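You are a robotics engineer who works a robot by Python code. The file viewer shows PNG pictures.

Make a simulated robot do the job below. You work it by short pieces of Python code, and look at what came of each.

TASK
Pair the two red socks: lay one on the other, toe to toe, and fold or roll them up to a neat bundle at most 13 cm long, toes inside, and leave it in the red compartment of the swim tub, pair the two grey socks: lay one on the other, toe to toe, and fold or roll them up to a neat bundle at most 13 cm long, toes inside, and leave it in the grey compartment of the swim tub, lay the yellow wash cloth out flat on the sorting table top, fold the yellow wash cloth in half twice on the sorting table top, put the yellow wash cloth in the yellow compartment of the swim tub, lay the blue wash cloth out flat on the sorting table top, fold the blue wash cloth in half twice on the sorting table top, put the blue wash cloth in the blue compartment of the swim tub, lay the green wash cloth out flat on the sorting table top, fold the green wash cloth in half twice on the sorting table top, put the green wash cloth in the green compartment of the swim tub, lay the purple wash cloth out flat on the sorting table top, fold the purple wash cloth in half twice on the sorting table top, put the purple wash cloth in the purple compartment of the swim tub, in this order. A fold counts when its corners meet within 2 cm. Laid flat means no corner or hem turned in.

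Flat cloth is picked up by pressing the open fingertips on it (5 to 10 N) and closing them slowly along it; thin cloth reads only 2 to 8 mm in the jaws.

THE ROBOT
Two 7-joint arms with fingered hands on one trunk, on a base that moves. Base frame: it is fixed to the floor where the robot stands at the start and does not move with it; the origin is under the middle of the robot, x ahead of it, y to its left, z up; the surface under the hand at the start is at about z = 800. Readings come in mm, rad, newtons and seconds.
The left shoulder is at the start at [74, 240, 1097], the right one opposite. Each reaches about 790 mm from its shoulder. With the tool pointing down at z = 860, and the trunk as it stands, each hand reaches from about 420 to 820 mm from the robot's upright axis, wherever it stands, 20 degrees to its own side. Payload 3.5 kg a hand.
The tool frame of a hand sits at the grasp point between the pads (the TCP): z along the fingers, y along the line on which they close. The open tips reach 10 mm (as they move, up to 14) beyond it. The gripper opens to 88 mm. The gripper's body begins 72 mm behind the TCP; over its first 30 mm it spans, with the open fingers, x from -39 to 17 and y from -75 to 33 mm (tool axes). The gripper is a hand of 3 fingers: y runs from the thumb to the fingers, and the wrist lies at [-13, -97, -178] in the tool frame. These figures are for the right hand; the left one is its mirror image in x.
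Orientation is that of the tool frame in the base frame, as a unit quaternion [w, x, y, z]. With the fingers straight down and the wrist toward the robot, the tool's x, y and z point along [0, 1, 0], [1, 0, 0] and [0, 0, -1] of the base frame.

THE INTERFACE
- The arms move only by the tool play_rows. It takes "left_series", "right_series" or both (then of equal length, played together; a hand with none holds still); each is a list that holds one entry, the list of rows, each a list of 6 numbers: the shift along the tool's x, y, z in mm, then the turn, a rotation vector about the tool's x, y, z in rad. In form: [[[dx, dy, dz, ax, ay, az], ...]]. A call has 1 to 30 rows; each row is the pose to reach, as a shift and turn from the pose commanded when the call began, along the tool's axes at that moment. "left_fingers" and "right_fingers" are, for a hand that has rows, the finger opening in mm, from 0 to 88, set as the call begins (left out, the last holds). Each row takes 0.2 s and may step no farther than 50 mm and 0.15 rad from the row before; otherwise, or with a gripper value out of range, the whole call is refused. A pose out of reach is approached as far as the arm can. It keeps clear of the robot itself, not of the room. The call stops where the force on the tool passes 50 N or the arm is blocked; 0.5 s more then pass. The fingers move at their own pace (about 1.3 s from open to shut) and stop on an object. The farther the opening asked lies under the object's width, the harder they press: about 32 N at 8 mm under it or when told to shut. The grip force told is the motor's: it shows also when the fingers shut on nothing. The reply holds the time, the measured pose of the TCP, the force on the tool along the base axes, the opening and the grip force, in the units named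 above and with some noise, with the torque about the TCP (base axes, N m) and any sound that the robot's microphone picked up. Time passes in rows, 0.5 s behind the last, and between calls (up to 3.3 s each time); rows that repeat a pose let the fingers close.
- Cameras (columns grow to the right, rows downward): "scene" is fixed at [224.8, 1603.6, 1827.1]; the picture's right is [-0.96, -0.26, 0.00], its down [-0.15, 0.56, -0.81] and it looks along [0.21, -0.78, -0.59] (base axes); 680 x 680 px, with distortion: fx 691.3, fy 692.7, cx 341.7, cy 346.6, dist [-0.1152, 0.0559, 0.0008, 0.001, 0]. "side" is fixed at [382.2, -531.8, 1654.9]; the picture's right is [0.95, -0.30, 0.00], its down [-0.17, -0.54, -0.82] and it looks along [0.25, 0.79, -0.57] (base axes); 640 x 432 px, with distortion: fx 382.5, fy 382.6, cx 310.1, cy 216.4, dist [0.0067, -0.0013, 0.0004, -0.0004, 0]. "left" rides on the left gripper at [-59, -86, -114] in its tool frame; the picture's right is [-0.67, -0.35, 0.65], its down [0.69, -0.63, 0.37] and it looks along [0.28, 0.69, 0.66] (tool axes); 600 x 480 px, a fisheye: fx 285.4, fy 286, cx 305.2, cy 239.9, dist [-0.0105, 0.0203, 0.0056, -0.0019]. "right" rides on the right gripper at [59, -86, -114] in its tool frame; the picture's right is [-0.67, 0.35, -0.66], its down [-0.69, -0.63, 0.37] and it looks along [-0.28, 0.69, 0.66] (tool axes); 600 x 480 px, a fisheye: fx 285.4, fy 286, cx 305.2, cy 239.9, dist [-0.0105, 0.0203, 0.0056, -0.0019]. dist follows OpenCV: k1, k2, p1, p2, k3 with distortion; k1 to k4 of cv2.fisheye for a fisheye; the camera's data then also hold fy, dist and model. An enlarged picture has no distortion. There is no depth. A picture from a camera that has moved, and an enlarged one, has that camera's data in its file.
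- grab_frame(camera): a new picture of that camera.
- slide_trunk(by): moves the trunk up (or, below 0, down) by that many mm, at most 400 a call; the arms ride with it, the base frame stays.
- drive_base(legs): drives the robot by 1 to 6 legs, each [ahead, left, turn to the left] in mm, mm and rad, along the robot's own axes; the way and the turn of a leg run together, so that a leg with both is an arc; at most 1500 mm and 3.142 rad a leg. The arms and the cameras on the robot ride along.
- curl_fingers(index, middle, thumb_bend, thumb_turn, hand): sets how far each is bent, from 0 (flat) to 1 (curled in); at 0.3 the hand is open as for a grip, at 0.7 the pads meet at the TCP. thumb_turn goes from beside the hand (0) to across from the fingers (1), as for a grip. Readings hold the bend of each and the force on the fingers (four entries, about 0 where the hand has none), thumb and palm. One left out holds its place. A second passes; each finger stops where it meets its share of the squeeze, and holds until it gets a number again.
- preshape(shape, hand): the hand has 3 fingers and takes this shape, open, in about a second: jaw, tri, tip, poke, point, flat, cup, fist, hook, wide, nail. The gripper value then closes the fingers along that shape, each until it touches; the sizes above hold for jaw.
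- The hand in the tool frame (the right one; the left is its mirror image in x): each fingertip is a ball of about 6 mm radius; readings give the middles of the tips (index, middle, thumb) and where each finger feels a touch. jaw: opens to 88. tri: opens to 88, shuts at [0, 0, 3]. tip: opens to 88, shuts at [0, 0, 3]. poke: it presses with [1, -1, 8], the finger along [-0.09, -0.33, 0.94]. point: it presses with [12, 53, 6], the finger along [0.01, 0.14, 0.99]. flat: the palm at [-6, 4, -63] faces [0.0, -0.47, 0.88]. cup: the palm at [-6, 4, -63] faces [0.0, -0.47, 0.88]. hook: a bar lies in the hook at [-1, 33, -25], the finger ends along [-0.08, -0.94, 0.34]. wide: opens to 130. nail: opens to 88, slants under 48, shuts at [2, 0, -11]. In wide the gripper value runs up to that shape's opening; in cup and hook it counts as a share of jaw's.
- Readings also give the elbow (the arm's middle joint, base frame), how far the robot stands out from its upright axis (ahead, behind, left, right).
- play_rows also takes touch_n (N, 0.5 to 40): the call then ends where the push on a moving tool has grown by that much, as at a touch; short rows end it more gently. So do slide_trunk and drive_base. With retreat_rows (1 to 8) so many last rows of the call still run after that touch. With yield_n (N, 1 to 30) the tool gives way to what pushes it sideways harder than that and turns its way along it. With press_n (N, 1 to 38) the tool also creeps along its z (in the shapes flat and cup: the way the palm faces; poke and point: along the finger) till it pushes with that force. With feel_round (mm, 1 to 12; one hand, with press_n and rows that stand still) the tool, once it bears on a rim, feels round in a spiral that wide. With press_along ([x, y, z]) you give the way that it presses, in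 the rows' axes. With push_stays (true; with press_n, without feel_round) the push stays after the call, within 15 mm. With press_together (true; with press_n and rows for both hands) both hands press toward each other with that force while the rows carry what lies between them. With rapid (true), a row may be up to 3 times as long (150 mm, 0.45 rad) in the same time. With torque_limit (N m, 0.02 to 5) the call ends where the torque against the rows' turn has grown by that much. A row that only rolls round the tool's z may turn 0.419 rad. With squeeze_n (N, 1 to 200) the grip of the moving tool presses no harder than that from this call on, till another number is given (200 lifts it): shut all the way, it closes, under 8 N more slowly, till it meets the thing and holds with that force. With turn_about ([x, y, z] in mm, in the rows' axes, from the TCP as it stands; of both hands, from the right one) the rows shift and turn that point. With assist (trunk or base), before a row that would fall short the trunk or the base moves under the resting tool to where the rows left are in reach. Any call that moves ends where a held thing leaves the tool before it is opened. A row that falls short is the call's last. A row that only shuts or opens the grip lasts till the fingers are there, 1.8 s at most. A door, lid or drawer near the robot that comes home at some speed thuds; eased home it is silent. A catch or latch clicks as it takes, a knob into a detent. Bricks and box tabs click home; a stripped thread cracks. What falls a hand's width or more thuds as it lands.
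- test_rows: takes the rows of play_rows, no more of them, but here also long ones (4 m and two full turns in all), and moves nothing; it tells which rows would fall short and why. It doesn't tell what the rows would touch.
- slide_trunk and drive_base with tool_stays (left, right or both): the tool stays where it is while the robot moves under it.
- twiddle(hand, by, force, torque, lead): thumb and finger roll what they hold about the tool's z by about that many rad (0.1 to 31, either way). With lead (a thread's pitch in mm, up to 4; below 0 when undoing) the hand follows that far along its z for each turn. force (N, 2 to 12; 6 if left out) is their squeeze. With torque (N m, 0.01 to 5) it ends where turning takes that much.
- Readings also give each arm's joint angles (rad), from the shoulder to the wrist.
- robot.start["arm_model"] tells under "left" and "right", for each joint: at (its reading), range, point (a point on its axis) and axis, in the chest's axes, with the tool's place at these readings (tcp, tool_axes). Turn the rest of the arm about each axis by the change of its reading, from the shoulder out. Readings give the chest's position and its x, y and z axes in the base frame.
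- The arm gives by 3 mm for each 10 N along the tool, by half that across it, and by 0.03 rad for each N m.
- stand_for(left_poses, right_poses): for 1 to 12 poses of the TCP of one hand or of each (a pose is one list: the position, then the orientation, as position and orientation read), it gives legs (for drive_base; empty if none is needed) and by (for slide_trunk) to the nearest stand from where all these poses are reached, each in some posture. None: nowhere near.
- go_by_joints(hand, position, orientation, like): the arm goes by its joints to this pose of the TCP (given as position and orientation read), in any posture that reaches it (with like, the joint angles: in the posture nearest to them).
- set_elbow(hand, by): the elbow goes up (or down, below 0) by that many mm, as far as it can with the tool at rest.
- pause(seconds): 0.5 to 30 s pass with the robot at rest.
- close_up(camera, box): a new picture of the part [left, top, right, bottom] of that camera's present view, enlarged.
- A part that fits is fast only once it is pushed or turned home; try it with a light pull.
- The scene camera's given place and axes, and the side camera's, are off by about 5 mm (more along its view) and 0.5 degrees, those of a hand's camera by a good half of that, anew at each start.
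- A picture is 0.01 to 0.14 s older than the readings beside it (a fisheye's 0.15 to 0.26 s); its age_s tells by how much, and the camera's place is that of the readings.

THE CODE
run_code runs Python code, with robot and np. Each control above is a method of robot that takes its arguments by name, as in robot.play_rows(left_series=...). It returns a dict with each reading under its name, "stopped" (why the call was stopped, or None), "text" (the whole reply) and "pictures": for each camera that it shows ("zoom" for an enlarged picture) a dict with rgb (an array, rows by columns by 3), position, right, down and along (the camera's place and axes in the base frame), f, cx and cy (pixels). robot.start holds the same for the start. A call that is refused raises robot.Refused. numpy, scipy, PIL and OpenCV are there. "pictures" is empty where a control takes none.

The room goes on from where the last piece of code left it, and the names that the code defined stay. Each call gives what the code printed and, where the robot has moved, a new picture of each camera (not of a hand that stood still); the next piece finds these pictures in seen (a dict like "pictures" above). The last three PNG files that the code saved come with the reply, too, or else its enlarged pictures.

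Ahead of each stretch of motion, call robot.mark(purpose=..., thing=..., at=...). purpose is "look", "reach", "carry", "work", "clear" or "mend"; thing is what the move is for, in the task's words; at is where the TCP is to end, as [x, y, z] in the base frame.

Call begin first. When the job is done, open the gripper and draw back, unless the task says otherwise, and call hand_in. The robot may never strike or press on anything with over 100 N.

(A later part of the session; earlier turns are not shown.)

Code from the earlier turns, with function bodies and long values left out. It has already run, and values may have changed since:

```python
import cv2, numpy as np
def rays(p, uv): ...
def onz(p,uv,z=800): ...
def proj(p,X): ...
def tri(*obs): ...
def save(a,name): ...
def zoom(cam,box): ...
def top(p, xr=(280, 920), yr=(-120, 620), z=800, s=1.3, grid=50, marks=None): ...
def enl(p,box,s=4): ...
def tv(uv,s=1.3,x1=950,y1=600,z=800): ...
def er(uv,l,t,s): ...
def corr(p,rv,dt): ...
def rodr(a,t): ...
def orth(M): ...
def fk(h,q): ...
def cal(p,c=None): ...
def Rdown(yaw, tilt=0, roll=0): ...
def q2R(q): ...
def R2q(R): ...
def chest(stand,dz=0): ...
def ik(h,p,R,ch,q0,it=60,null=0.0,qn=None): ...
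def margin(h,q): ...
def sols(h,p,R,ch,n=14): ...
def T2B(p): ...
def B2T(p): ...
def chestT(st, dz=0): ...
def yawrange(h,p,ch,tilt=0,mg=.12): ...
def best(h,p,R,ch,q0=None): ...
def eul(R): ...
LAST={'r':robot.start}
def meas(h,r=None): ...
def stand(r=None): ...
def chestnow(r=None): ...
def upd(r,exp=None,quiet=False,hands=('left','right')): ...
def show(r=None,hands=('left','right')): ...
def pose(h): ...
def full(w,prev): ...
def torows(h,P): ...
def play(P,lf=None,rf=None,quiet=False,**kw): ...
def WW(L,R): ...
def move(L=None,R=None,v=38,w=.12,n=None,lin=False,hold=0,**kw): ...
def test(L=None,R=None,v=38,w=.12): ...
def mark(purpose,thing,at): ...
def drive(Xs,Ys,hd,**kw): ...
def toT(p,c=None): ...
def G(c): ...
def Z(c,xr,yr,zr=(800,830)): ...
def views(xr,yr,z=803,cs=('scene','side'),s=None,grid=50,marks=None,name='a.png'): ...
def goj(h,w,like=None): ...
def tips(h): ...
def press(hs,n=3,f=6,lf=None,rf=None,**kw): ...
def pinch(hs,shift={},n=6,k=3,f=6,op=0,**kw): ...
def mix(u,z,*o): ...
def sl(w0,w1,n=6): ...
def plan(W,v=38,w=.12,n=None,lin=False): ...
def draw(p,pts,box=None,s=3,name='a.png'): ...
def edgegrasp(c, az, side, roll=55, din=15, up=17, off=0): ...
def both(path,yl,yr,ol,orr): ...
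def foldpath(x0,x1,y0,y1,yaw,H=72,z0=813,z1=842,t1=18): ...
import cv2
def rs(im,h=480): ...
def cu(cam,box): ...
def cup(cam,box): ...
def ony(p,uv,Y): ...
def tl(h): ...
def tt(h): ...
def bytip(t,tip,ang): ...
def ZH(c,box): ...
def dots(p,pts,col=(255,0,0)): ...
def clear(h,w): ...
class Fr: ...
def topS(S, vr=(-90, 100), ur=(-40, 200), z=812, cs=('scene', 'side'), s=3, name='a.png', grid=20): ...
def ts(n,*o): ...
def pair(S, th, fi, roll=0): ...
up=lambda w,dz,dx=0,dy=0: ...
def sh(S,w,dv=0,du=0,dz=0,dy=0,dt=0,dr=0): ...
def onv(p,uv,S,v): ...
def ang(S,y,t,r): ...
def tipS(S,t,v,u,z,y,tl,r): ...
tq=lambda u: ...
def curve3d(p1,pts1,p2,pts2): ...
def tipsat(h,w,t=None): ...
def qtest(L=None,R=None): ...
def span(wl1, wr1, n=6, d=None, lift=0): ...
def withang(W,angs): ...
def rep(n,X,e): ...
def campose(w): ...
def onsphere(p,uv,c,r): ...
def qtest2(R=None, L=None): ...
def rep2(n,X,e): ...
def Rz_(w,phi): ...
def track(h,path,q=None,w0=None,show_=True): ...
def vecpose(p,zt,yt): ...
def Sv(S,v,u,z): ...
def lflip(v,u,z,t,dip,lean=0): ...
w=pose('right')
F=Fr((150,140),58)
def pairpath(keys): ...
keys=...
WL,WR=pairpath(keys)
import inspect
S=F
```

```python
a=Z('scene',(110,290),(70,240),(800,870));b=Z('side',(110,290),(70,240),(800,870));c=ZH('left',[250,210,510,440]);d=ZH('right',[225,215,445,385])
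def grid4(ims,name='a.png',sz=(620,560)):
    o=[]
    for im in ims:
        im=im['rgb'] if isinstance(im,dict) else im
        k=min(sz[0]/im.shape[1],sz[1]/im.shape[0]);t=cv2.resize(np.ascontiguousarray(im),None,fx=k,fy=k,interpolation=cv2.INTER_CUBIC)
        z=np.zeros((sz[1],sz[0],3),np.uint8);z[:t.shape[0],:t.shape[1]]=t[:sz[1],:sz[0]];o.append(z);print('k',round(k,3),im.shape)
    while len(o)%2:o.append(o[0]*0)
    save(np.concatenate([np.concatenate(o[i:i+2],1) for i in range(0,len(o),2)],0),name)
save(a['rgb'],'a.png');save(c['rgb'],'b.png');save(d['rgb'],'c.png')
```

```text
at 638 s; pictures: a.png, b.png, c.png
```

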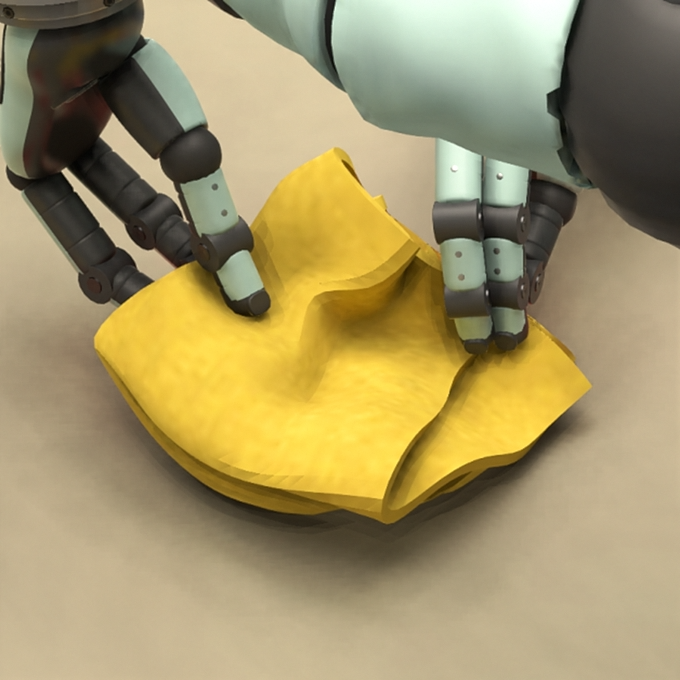

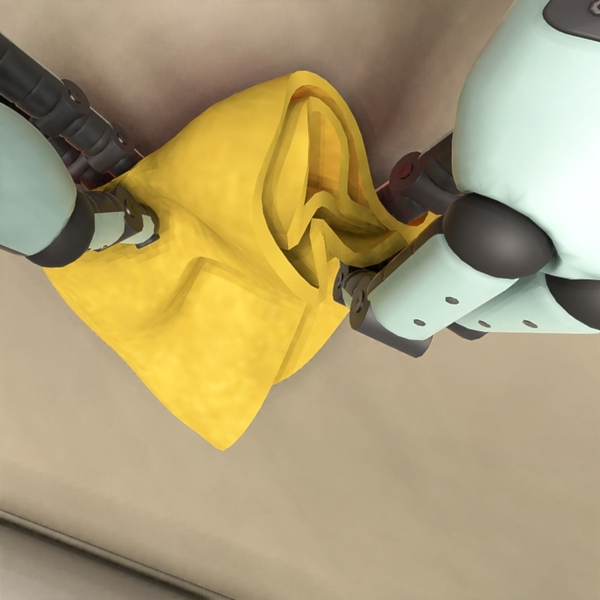

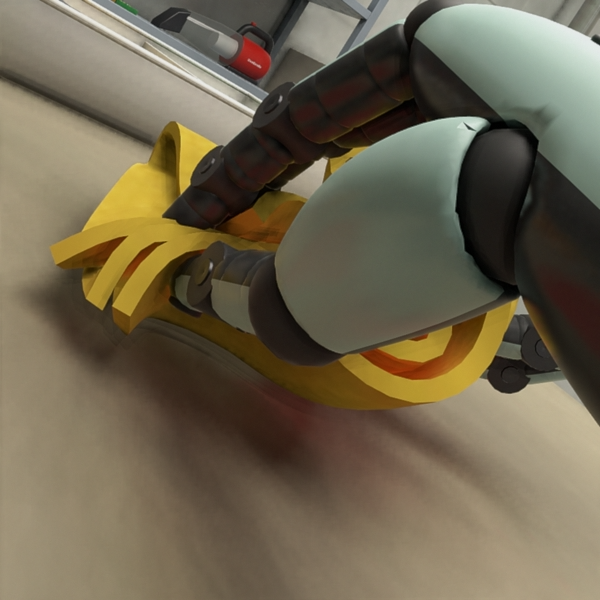

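```python
pl=pose('left');print(pl,S.inv(pl[:3]),S.inv(pose('right')[:3]))
w1=sh(S,pl,dv=2,du=-17,dz=-3)
zt=Rdown(*w1[3:])[:,2];print(zt,clear('left',w1))
w2=tuple(np.array(w1[:3])+[0,0,2])+tuple(w1[3:])
w3=sh(S,w2,du=-30,dz=4);w4=sh(S,w3,du=-14,dz=45,dt=20)
print(qtest(L=[w1,w2,w3,w4]))
print(np.round(tipsat('left',w1),0) if False else '')
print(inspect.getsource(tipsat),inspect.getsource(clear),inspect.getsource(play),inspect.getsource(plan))
```

```text
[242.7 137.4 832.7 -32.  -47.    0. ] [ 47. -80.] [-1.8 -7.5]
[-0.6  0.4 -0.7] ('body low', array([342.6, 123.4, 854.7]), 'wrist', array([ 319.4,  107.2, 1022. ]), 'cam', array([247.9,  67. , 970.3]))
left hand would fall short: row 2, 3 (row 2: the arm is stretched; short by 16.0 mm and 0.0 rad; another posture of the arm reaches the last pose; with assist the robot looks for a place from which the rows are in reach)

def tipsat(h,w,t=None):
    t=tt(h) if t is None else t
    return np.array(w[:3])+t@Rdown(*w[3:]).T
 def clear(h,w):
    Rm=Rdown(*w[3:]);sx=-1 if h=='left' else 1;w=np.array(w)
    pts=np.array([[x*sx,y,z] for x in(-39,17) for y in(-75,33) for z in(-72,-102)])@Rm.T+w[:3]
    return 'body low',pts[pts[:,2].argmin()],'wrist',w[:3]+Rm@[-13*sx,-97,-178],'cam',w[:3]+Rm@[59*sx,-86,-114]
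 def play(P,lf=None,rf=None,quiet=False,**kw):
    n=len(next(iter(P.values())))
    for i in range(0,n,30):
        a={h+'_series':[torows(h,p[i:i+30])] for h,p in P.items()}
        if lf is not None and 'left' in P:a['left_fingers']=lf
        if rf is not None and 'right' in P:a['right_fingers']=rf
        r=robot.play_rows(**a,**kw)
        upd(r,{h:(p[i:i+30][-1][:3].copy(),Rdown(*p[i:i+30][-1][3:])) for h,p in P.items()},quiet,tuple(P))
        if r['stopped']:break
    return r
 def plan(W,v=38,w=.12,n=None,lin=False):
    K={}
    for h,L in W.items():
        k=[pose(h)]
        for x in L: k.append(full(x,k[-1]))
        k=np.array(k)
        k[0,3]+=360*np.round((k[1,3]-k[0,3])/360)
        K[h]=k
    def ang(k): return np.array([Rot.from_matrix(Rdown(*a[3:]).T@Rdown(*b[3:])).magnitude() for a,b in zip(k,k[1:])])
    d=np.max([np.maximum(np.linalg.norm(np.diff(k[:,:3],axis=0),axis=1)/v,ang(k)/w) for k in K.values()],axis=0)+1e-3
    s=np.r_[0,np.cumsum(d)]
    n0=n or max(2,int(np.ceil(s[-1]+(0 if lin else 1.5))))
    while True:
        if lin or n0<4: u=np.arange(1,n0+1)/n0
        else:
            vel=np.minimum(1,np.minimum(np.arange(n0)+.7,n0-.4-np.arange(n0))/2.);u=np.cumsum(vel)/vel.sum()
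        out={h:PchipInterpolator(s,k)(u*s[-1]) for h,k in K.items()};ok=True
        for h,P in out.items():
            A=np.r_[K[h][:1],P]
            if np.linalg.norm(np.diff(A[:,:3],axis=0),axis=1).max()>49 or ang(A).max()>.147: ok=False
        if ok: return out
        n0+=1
at 638 s; pictures: scene, side
```

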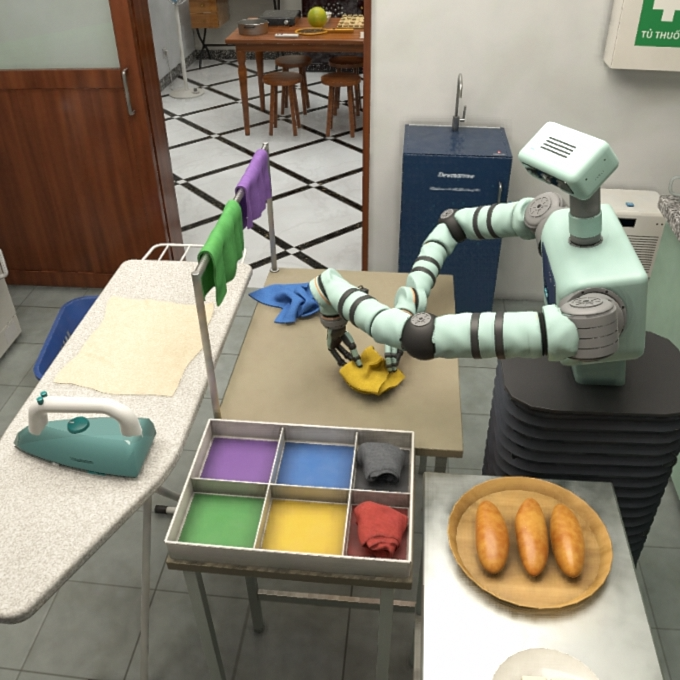

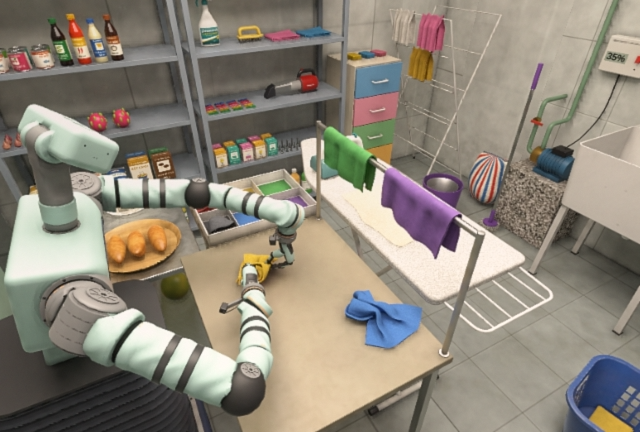

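```python
w1=sh(S,pl,dv=2,du=-16,dz=-4,dt=3)
w2=sh(S,w1,du=-6,dz=2,dt=3)
w3=sh(S,w1,du=-30,dz=3,dt=13);w4=sh(S,w3,du=-6,dz=48,dt=20)
q=qtest(L=[w1,w2,w3,w4]);print(q)
if q.startswith('every'):
    mark('work','yellow wash cloth',w1)
    move(L=[w1],n=3)
    mark('clear','yellow wash cloth',w4)
    move(L=[w1,w2],lf=42,n=3)
    move(L=[w3,w4],v=22)
    a=Z('scene',(110,290),(70,240),(800,870));c=ZH('left',[200,200,520,470]);d=ZH('right',[225,215,445,385])
    save(a['rgb'],'a.png');save(c['rgb'],'b.png');save(d['rgb'],'c.png')
```

```text
every row is in reach
t 639.6 stopped: None
  L [256.8 132.6 831.2] [-31.8 -43.9   0.2] F [ 0.3 -0.1  0.2] open 0.1 grip 31.9 q [ 1.6  0.2 -1.2  0.8  2.  -2.   0.9]
  > left joints allow a turn about the tool's z of: [0.524, -0.873]
t 640.6 stopped: None
  L [262.7 126.3 830.6] [-31.4 -41.1   0.3] F [ 0.4  0.8 -0.6] open 42.3 grip 0.1 q [ 1.6  0.3 -1.1  0.8  2.  -1.9  0.9]
  > left joints allow a turn about the tool's z of: [0.524, -1.047]
t 643.0 stopped: None
  L [287.8 109.5 878.7] [-31.8 -11.   -0.1] F [ 0.9  0.5 -0.2] open 42.3 grip 0.1 q [ 1.5  0.5 -1.1  1.4  1.5 -1.5  1. ]
  > left joints allow a turn about the tool's z of: [1.222, -1.745]
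at 643 s; pictures: scene, left, side, a.png, b.png, c.png
```

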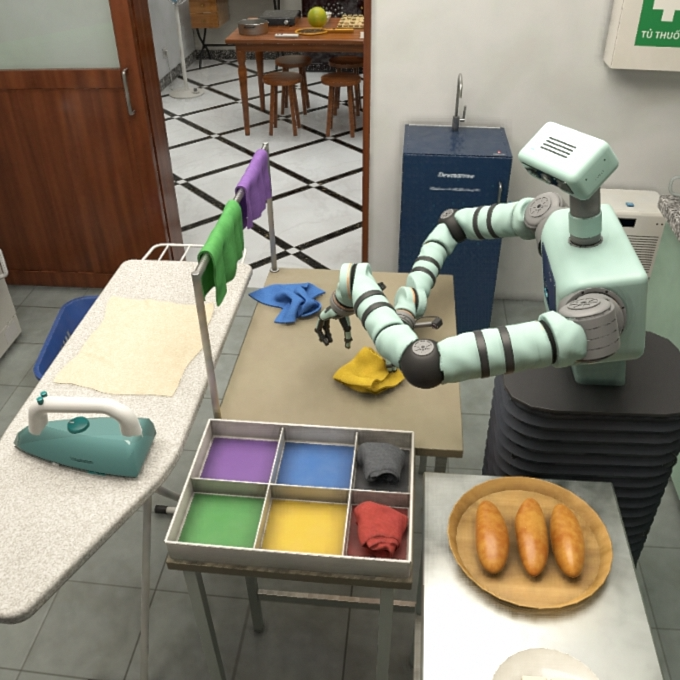

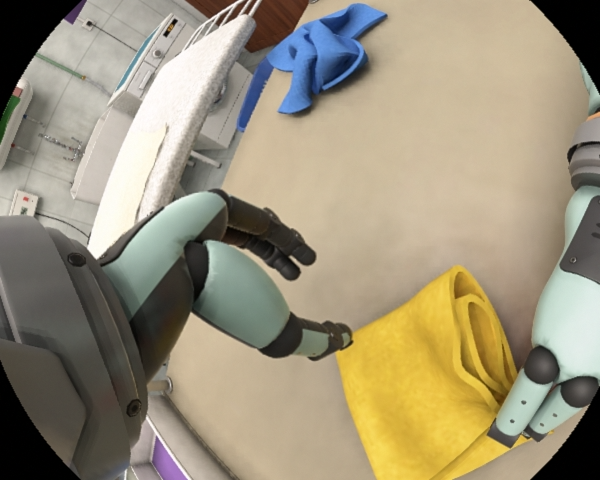

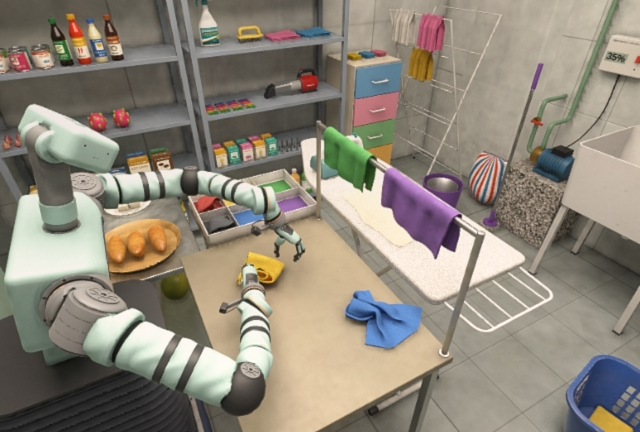

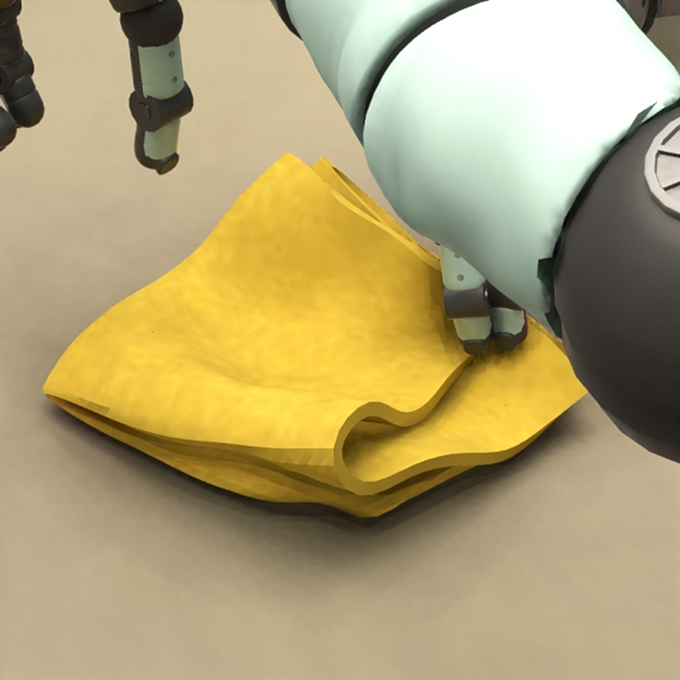

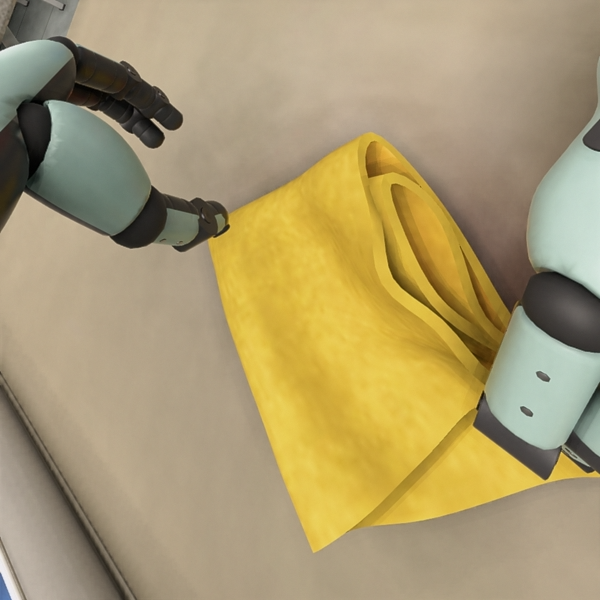

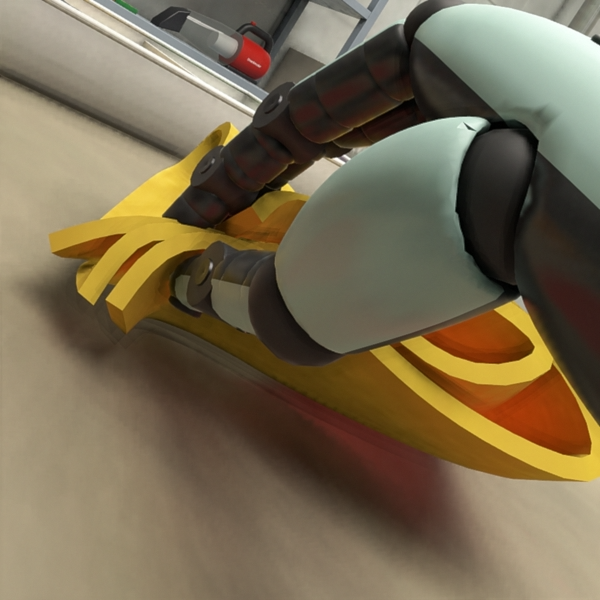

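```python
pr=pose('right');print(pr,tips('right'))
r1=sh(S,pr,dz=-2);r2=sh(S,pr,dv=-14,du=2,dz=-2);r3=sh(S,pr,dv=-42,du=4,dz=0);r4=sh(S,pr,dv=-58,du=0,dz=14,dr=-8)
q=qtest(R=[r1,r2,r3,r4]);print(q)
if q.startswith('every'):
    mark('clear','yellow wash cloth',r4)
    move(R=[r1,r1],rf=30,n=3)
    move(R=[r2,r3,r4],v=18)
    a=Z('scene',(110,290),(70,240),(800,870));b=Z('side',(110,290),(70,240),(800,870));c=ZH('left',[320,250,570,480]);d=ZH('right',[225,215,445,385])
    grid4([a,b,c,d])
```

```text
[155.4 134.5 829.1  58.   40.   20. ] [[153.8 140.8 832.9]
 [163.7 144.5 833.4]
 [157.5 130.7 824.2]]
every row is in reach
t 644.1 stopped: None
  R [155.4 136.6 825.7] [58.3 40.2 20. ] F [-0.1  0.3  0.1] open 32.7 grip 0.0 q [ 1.   0.9 -1.3  1.9  0.5  0.1  0.7]
  > right joints allow a turn about the tool's z of: [1.92, -2.443]
t 646.6 stopped: None
  R [122.5  85.  841.4] [57.9 39.9 12.5] F [0.2 0.2 0.2] open 31.2 grip 0.1 q [ 0.8  1.1 -1.1  2.1  0.5 -0.1  0.7]
  > right joints allow a turn about the tool's z of: [1.745, -4.363]
k 0.824 (680, 680, 3)
k 0.969 (435, 640, 3)
k 0.933 (600, 600, 3)
k 0.933 (600, 600, 3)
at 647 s; pictures: scene, right, side, a.png
```

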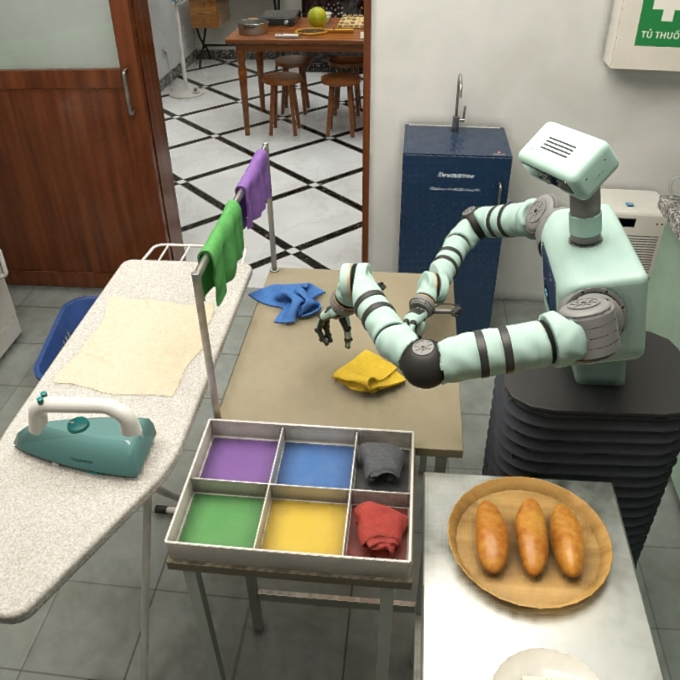

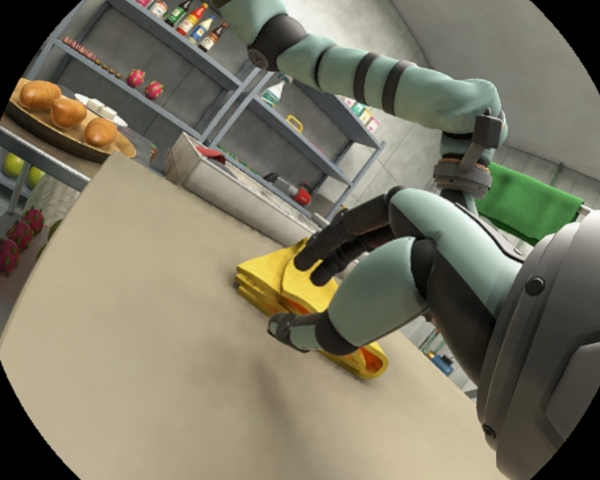

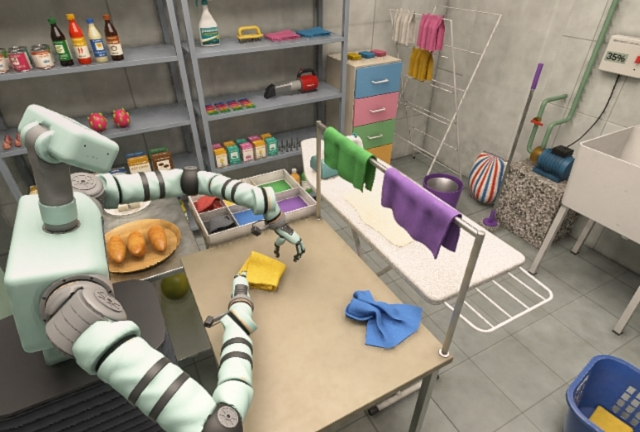

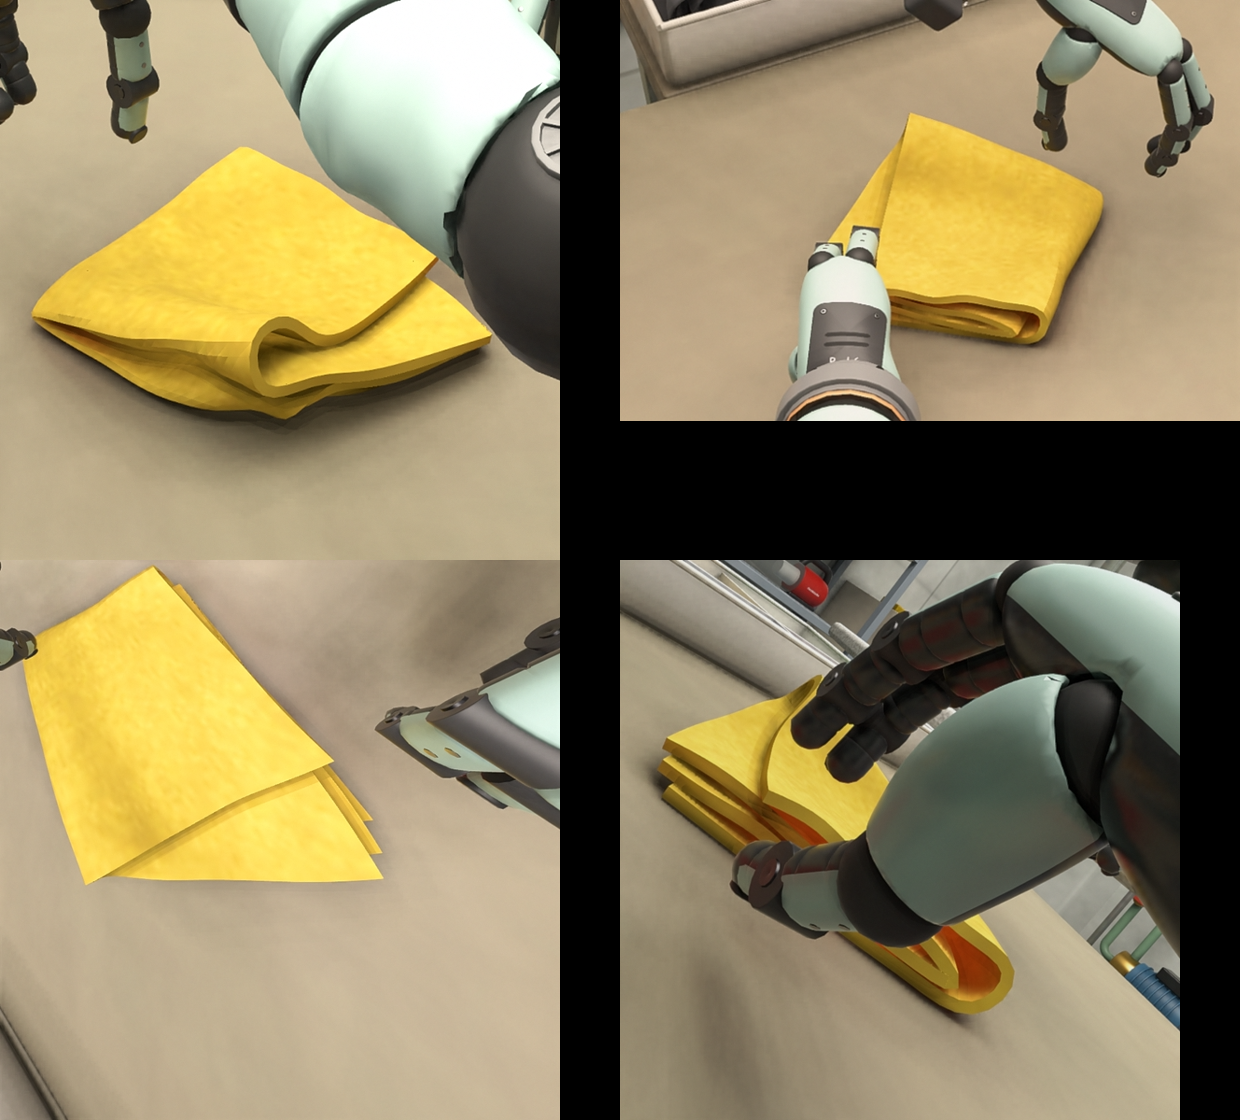

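```python
KS=[.824,.969,.933,.933]
def gp(i,x,y):
    p=[a,b,c,d][i];return (p,((x-620*(i%2))/KS[i],(y-560*(i//2))/KS[i]))
rep('T1',*tri(gp(0,436,257),gp(2,333,763),gp(3,765,803)))
rep('T2',*tri(gp(0,490,338),gp(2,382,878),gp(3,665,743)))
rep('T3',*tri(gp(2,381,853),gp(3,661,766)))
rep('T4',*tri(gp(2,372,820),gp(3,663,790)))
rep('loop top',*tri(gp(0,278,318),gp(2,87,883),gp(1,910,114)))
rep('spine open',*tri(gp(0,243,148),gp(2,155,567),gp(1,1044,314)))
rep('spine crease',*tri(gp(0,36,310),gp(1,1100,192)))
ps=topS(S,(-60,140),(-150,50),822,('scene','side','left'),s=2.6)
e=ZH('right',[300,300,400,390]);save(e['rgb'],'b.png');f=Z('side',(170,260),(70,130),(800,840));save(f['rgb'],'c.png')
```

```text
T1 [-18.   -6.9 821.4] [0.1, 3.1, 3.1]
T2 [  0.1  29.3 812.1] [0.8, 1.7, 2.3]
T3 [ -6.   25.5 807.4] [2.2, 2.2]
T4 [-12.4  19.8 803.1] [1.4, 1.4]
loop top [ 87.6 -11.6 857.8] [4.6, 3.1, 2.2]
spine open [ -27.8 -105.1  822.3] [0.4, 0.6, 0.9]
spine crease [  85.5 -119.2  806.7] [0.4, 0.4]
at 647 s; pictures: a.png, b.png, c.png
```

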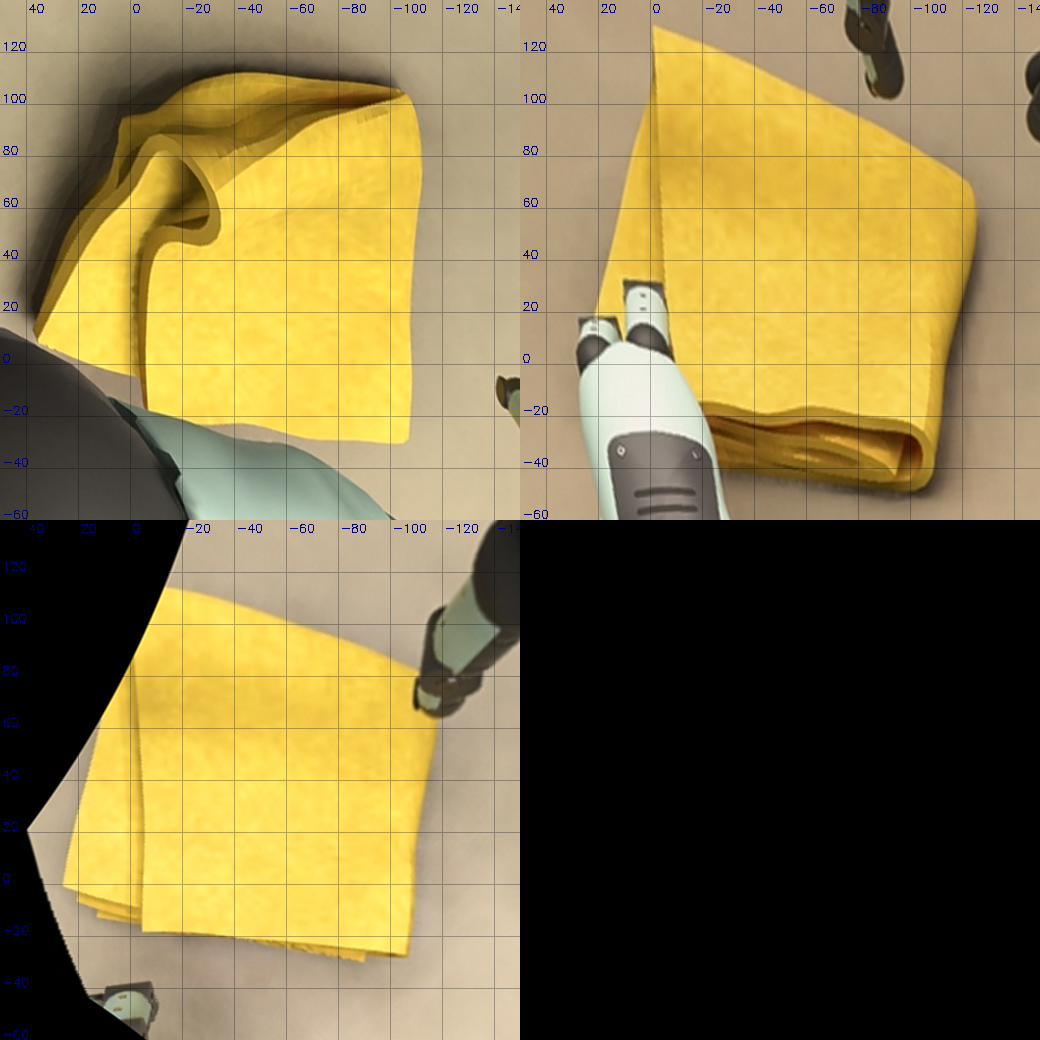

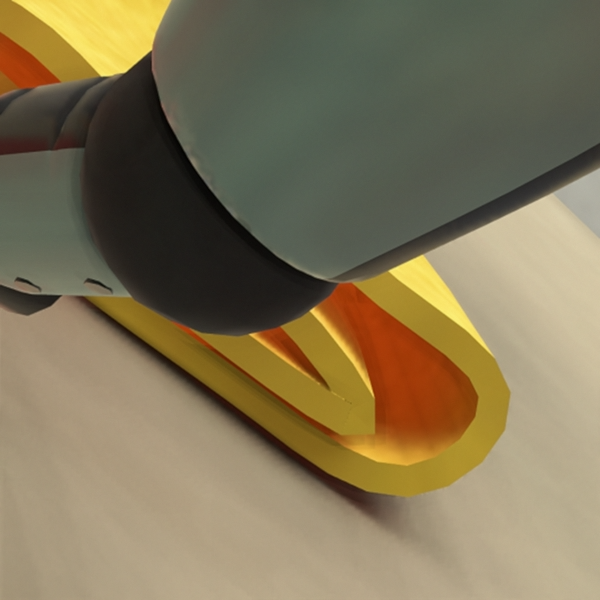

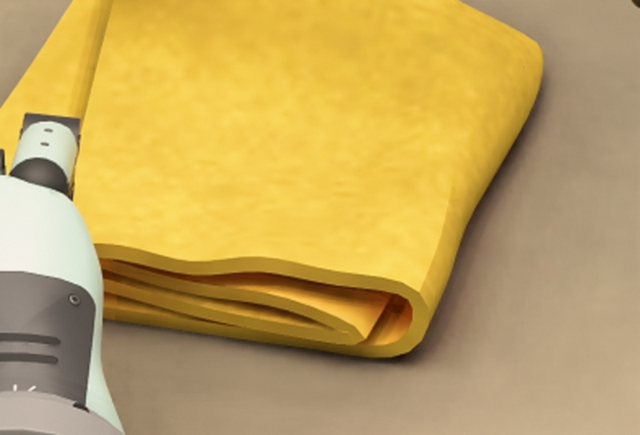

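```python
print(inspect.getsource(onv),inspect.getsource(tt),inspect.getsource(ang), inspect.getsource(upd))
for nm,pts,vv in(('top',[(105,250),(150,257),(195,268),(245,264),(280,266),(340,277),(400,286)],[-19,-19.5,-20.5,-22,-23,-25,-27]),('tin',[(105,273),(140,280),(185,285),(240,293),(300,310),(355,335)],[-13,-15,-17,-20,-24,-28])):
    for uv,v_ in zip(pts,vv):
        dd=rays(f,uv)[0];o=np.array(f['position']);t=(v_-S.inv(o)[0])/(dd[:2]@S.v);X=o+t*dd;print(nm,np.r_[S.inv(X),X[2]].round(1))
tp=np.array([-1,-1,8.])
pin=bytip(tp,S.w(12,19,813)[:3],(-72,22,0));pre=up(pin,22)
print(np.round(pin),clear('left',pin),qtest(L=[(235,150,885,-50,5,0),pre,pin]))
print(tt('right'))
```

```text
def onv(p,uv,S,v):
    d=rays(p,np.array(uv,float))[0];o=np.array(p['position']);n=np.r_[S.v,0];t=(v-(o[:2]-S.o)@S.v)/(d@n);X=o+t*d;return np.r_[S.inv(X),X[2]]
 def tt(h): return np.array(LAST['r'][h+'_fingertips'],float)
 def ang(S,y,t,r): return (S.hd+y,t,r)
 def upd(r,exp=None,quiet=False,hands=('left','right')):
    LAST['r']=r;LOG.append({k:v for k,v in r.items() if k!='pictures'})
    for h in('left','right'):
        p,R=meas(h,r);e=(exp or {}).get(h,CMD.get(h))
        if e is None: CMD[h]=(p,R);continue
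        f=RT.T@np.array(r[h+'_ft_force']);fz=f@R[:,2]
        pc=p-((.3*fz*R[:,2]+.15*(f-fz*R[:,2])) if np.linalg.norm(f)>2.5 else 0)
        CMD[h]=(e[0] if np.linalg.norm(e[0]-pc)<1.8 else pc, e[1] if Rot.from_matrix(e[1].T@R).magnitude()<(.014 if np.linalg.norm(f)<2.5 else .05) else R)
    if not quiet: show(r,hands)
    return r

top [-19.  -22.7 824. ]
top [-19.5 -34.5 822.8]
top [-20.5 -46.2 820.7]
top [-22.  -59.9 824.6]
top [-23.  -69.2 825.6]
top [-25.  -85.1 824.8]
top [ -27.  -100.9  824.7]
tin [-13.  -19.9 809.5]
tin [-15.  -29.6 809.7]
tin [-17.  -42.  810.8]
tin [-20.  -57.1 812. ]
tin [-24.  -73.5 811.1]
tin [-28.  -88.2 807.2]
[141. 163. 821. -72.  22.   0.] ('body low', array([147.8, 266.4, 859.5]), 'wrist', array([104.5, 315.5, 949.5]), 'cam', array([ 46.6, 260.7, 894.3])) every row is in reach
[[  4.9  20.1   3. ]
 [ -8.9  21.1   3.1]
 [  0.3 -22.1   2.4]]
at 647 s; pictures: scene, side
```

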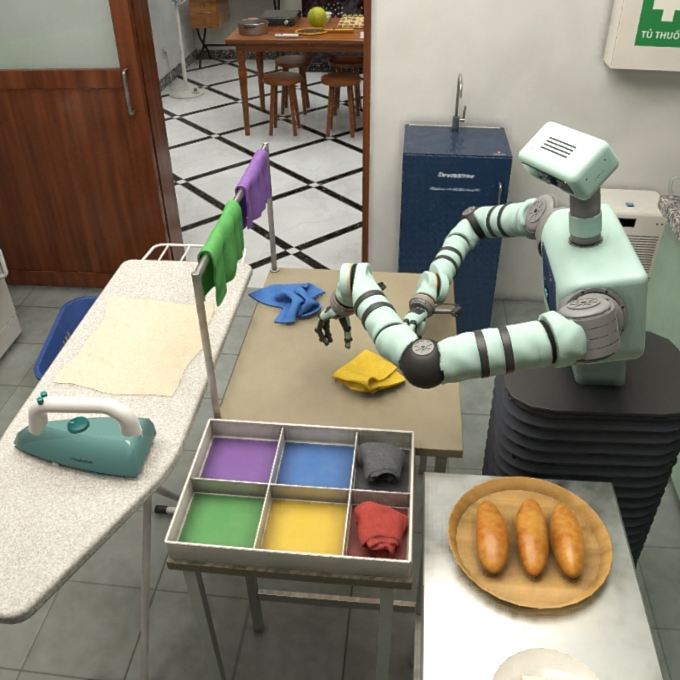

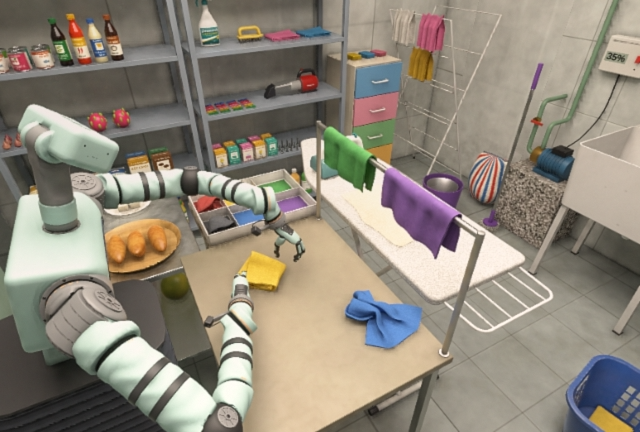

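```python
tth=tt('right')[2].copy()
pin=bytip(tp,S.w(3,16,813)[:3],(-72,22,0));pre=up(pin,24);pin0=up(pin,3)
ra=tipS(S,tth,-58,-25,824,0,40,14);rb=tipS(S,tth,-42,-33,816,0,40,15);rc=tipS(S,tth,-34,-33,815.5,0,40,15)
WL=[(225,150,895,-50,5,0),pre,pin0];WR=[ra,rb,rc]
q=qtest(L=WL,R=WR);print(q)
if q.startswith('every'):
    mark('reach','yellow wash cloth',pin)
    upd(robot.preshape(shape='poke',hand='left'),quiet=True)
    move(L=WL,R=WR,v=30)
    print(tips('left'),[np.r_[S.inv(t),t[2]].round(1) for t in np.r_[tips('left'),tips('right')]])
    a=Z('scene',(110,290),(70,240),(800,870));b=Z('side',(110,290),(70,240),(800,870));c=ZH('left',[250,190,470,400]);d=ZH('right',[200,220,380,390])
    grid4([a,b,c,d])
```

```text
every row is in reach
t 651.7 stopped: None
  L [138.4 152.3 825.6] [-71.9  22.2   0.1] F [ 0.3 -0.2  0.8] open 0.0 grip 0.0 q [ 0.8  0.9 -0.9  2.1  1.4 -0.7 -0. ]
  R [170.5 104.9 831.9] [58.5 40.  14.8] F [-0.5 -0.   0.2] open 31.2 grip 0.1 q [ 1.   1.  -1.3  1.9  0.5  0.1  0.7]
  > left joints allow a turn about the tool's z of: [4.363, -1.92] | right joints allow a turn about the tool's z of: [1.92, -4.363]
[[137.4 150.7 823.5]
 [140.5 172.4 860.4]
 [129.4 164.8 855.8]] [array([  2.4,  16.3, 823.5]), array([ 22.5,  25.2, 860.4]), array([ 10.1,  30.6, 855.8]), array([ -2.5, -30.3, 843.6]), array([  0.7, -43.6, 841.4]), array([-34.4, -35.2, 816. ])]
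k 0.824 (680, 680, 3)
k 0.969 (435, 640, 3)
k 0.933 (600, 600, 3)
k 0.933 (600, 600, 3)
at 652 s; pictures: scene, right, left, side, a.png
```

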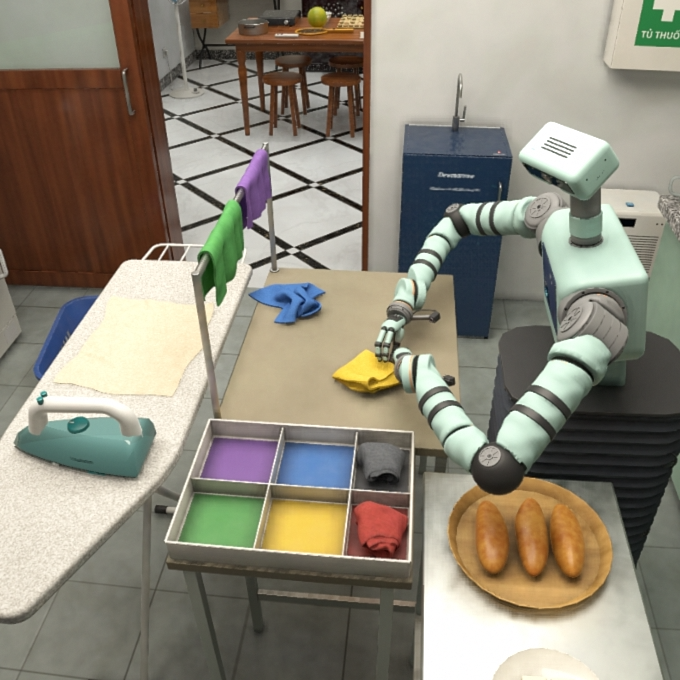

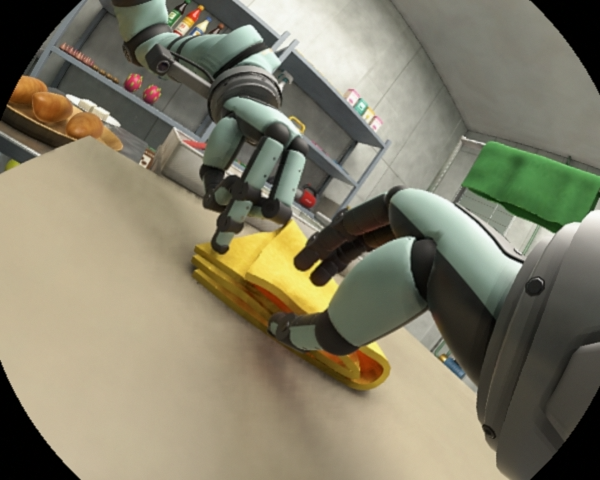

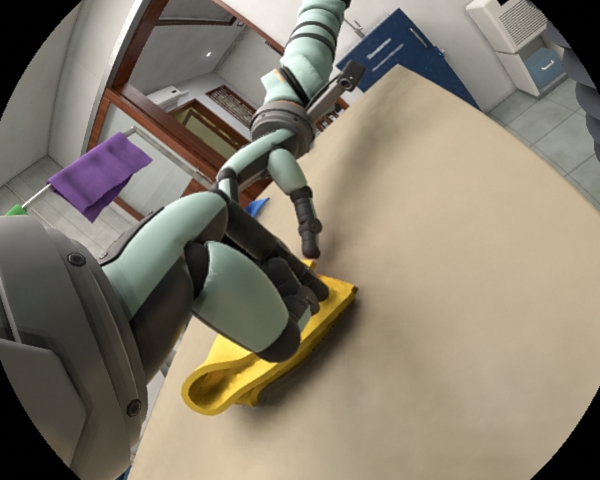

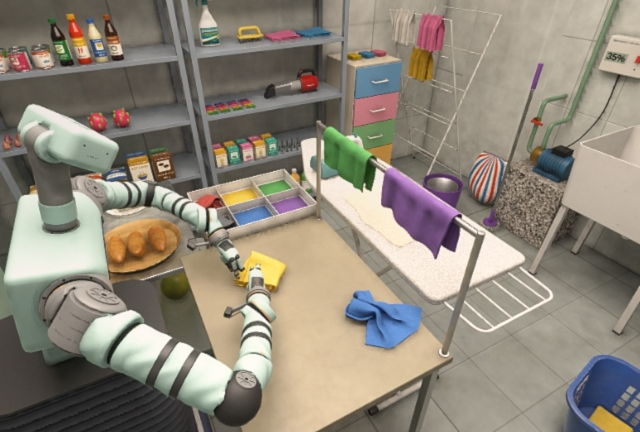

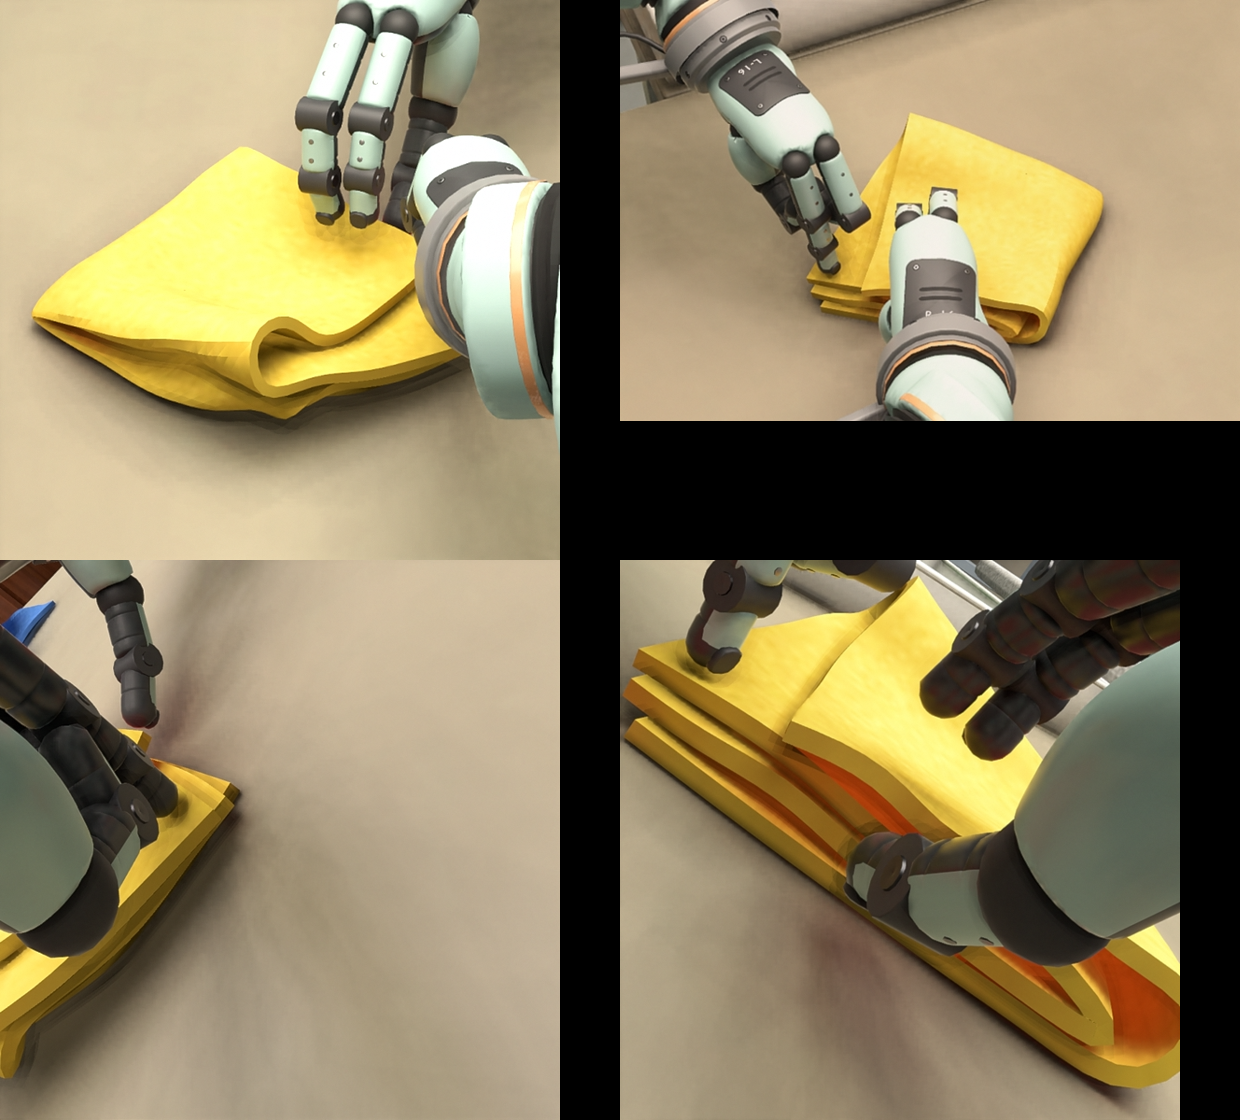

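```python
print('elbow',B2T(LAST['r']['left_elbow']).round())
mark('work','yellow wash cloth',pin)
r=play({'left':np.array([up(pose('left'),-3),up(pose('left'),-5),up(pose('left'),-5)])},press_n=5,push_stays=True,press_along=list(map(float,Rdown(*pin[3:]).T@[0,0,-1.])))
print([np.r_[S.inv(t),t[2]].round(1) for t in tips('left')])
d=ZH('right',[200,220,380,390]);b=Z('side',(130,230),(90,170),(800,850))
save(dots(d,[S.w(-19,u_,z_)[:3] for u_ in(-20,-30) for z_ in(810,815,820,825)]),'a.png');save(b['rgb'],'b.png')
```

```text
elbow [-39. 559. 957.]
t 652.6 stopped: None
  L [137.  153.2 815.5] [-72.1  22.4   0.2] F [0.5 0.  2.4] open 0.0 grip 0.0 q [ 0.8  0.9 -0.9  2.1  1.4 -0.7 -0. ]
  > left joints allow a turn about the tool's z of: [4.363, -1.745]
[array([  1.8,  17.9, 813.7]), array([ 22.5,  27. , 850.3]), array([ 10. ,  32.4, 845.7])]
at 653 s; pictures: scene, left, side, a.png, b.png
```

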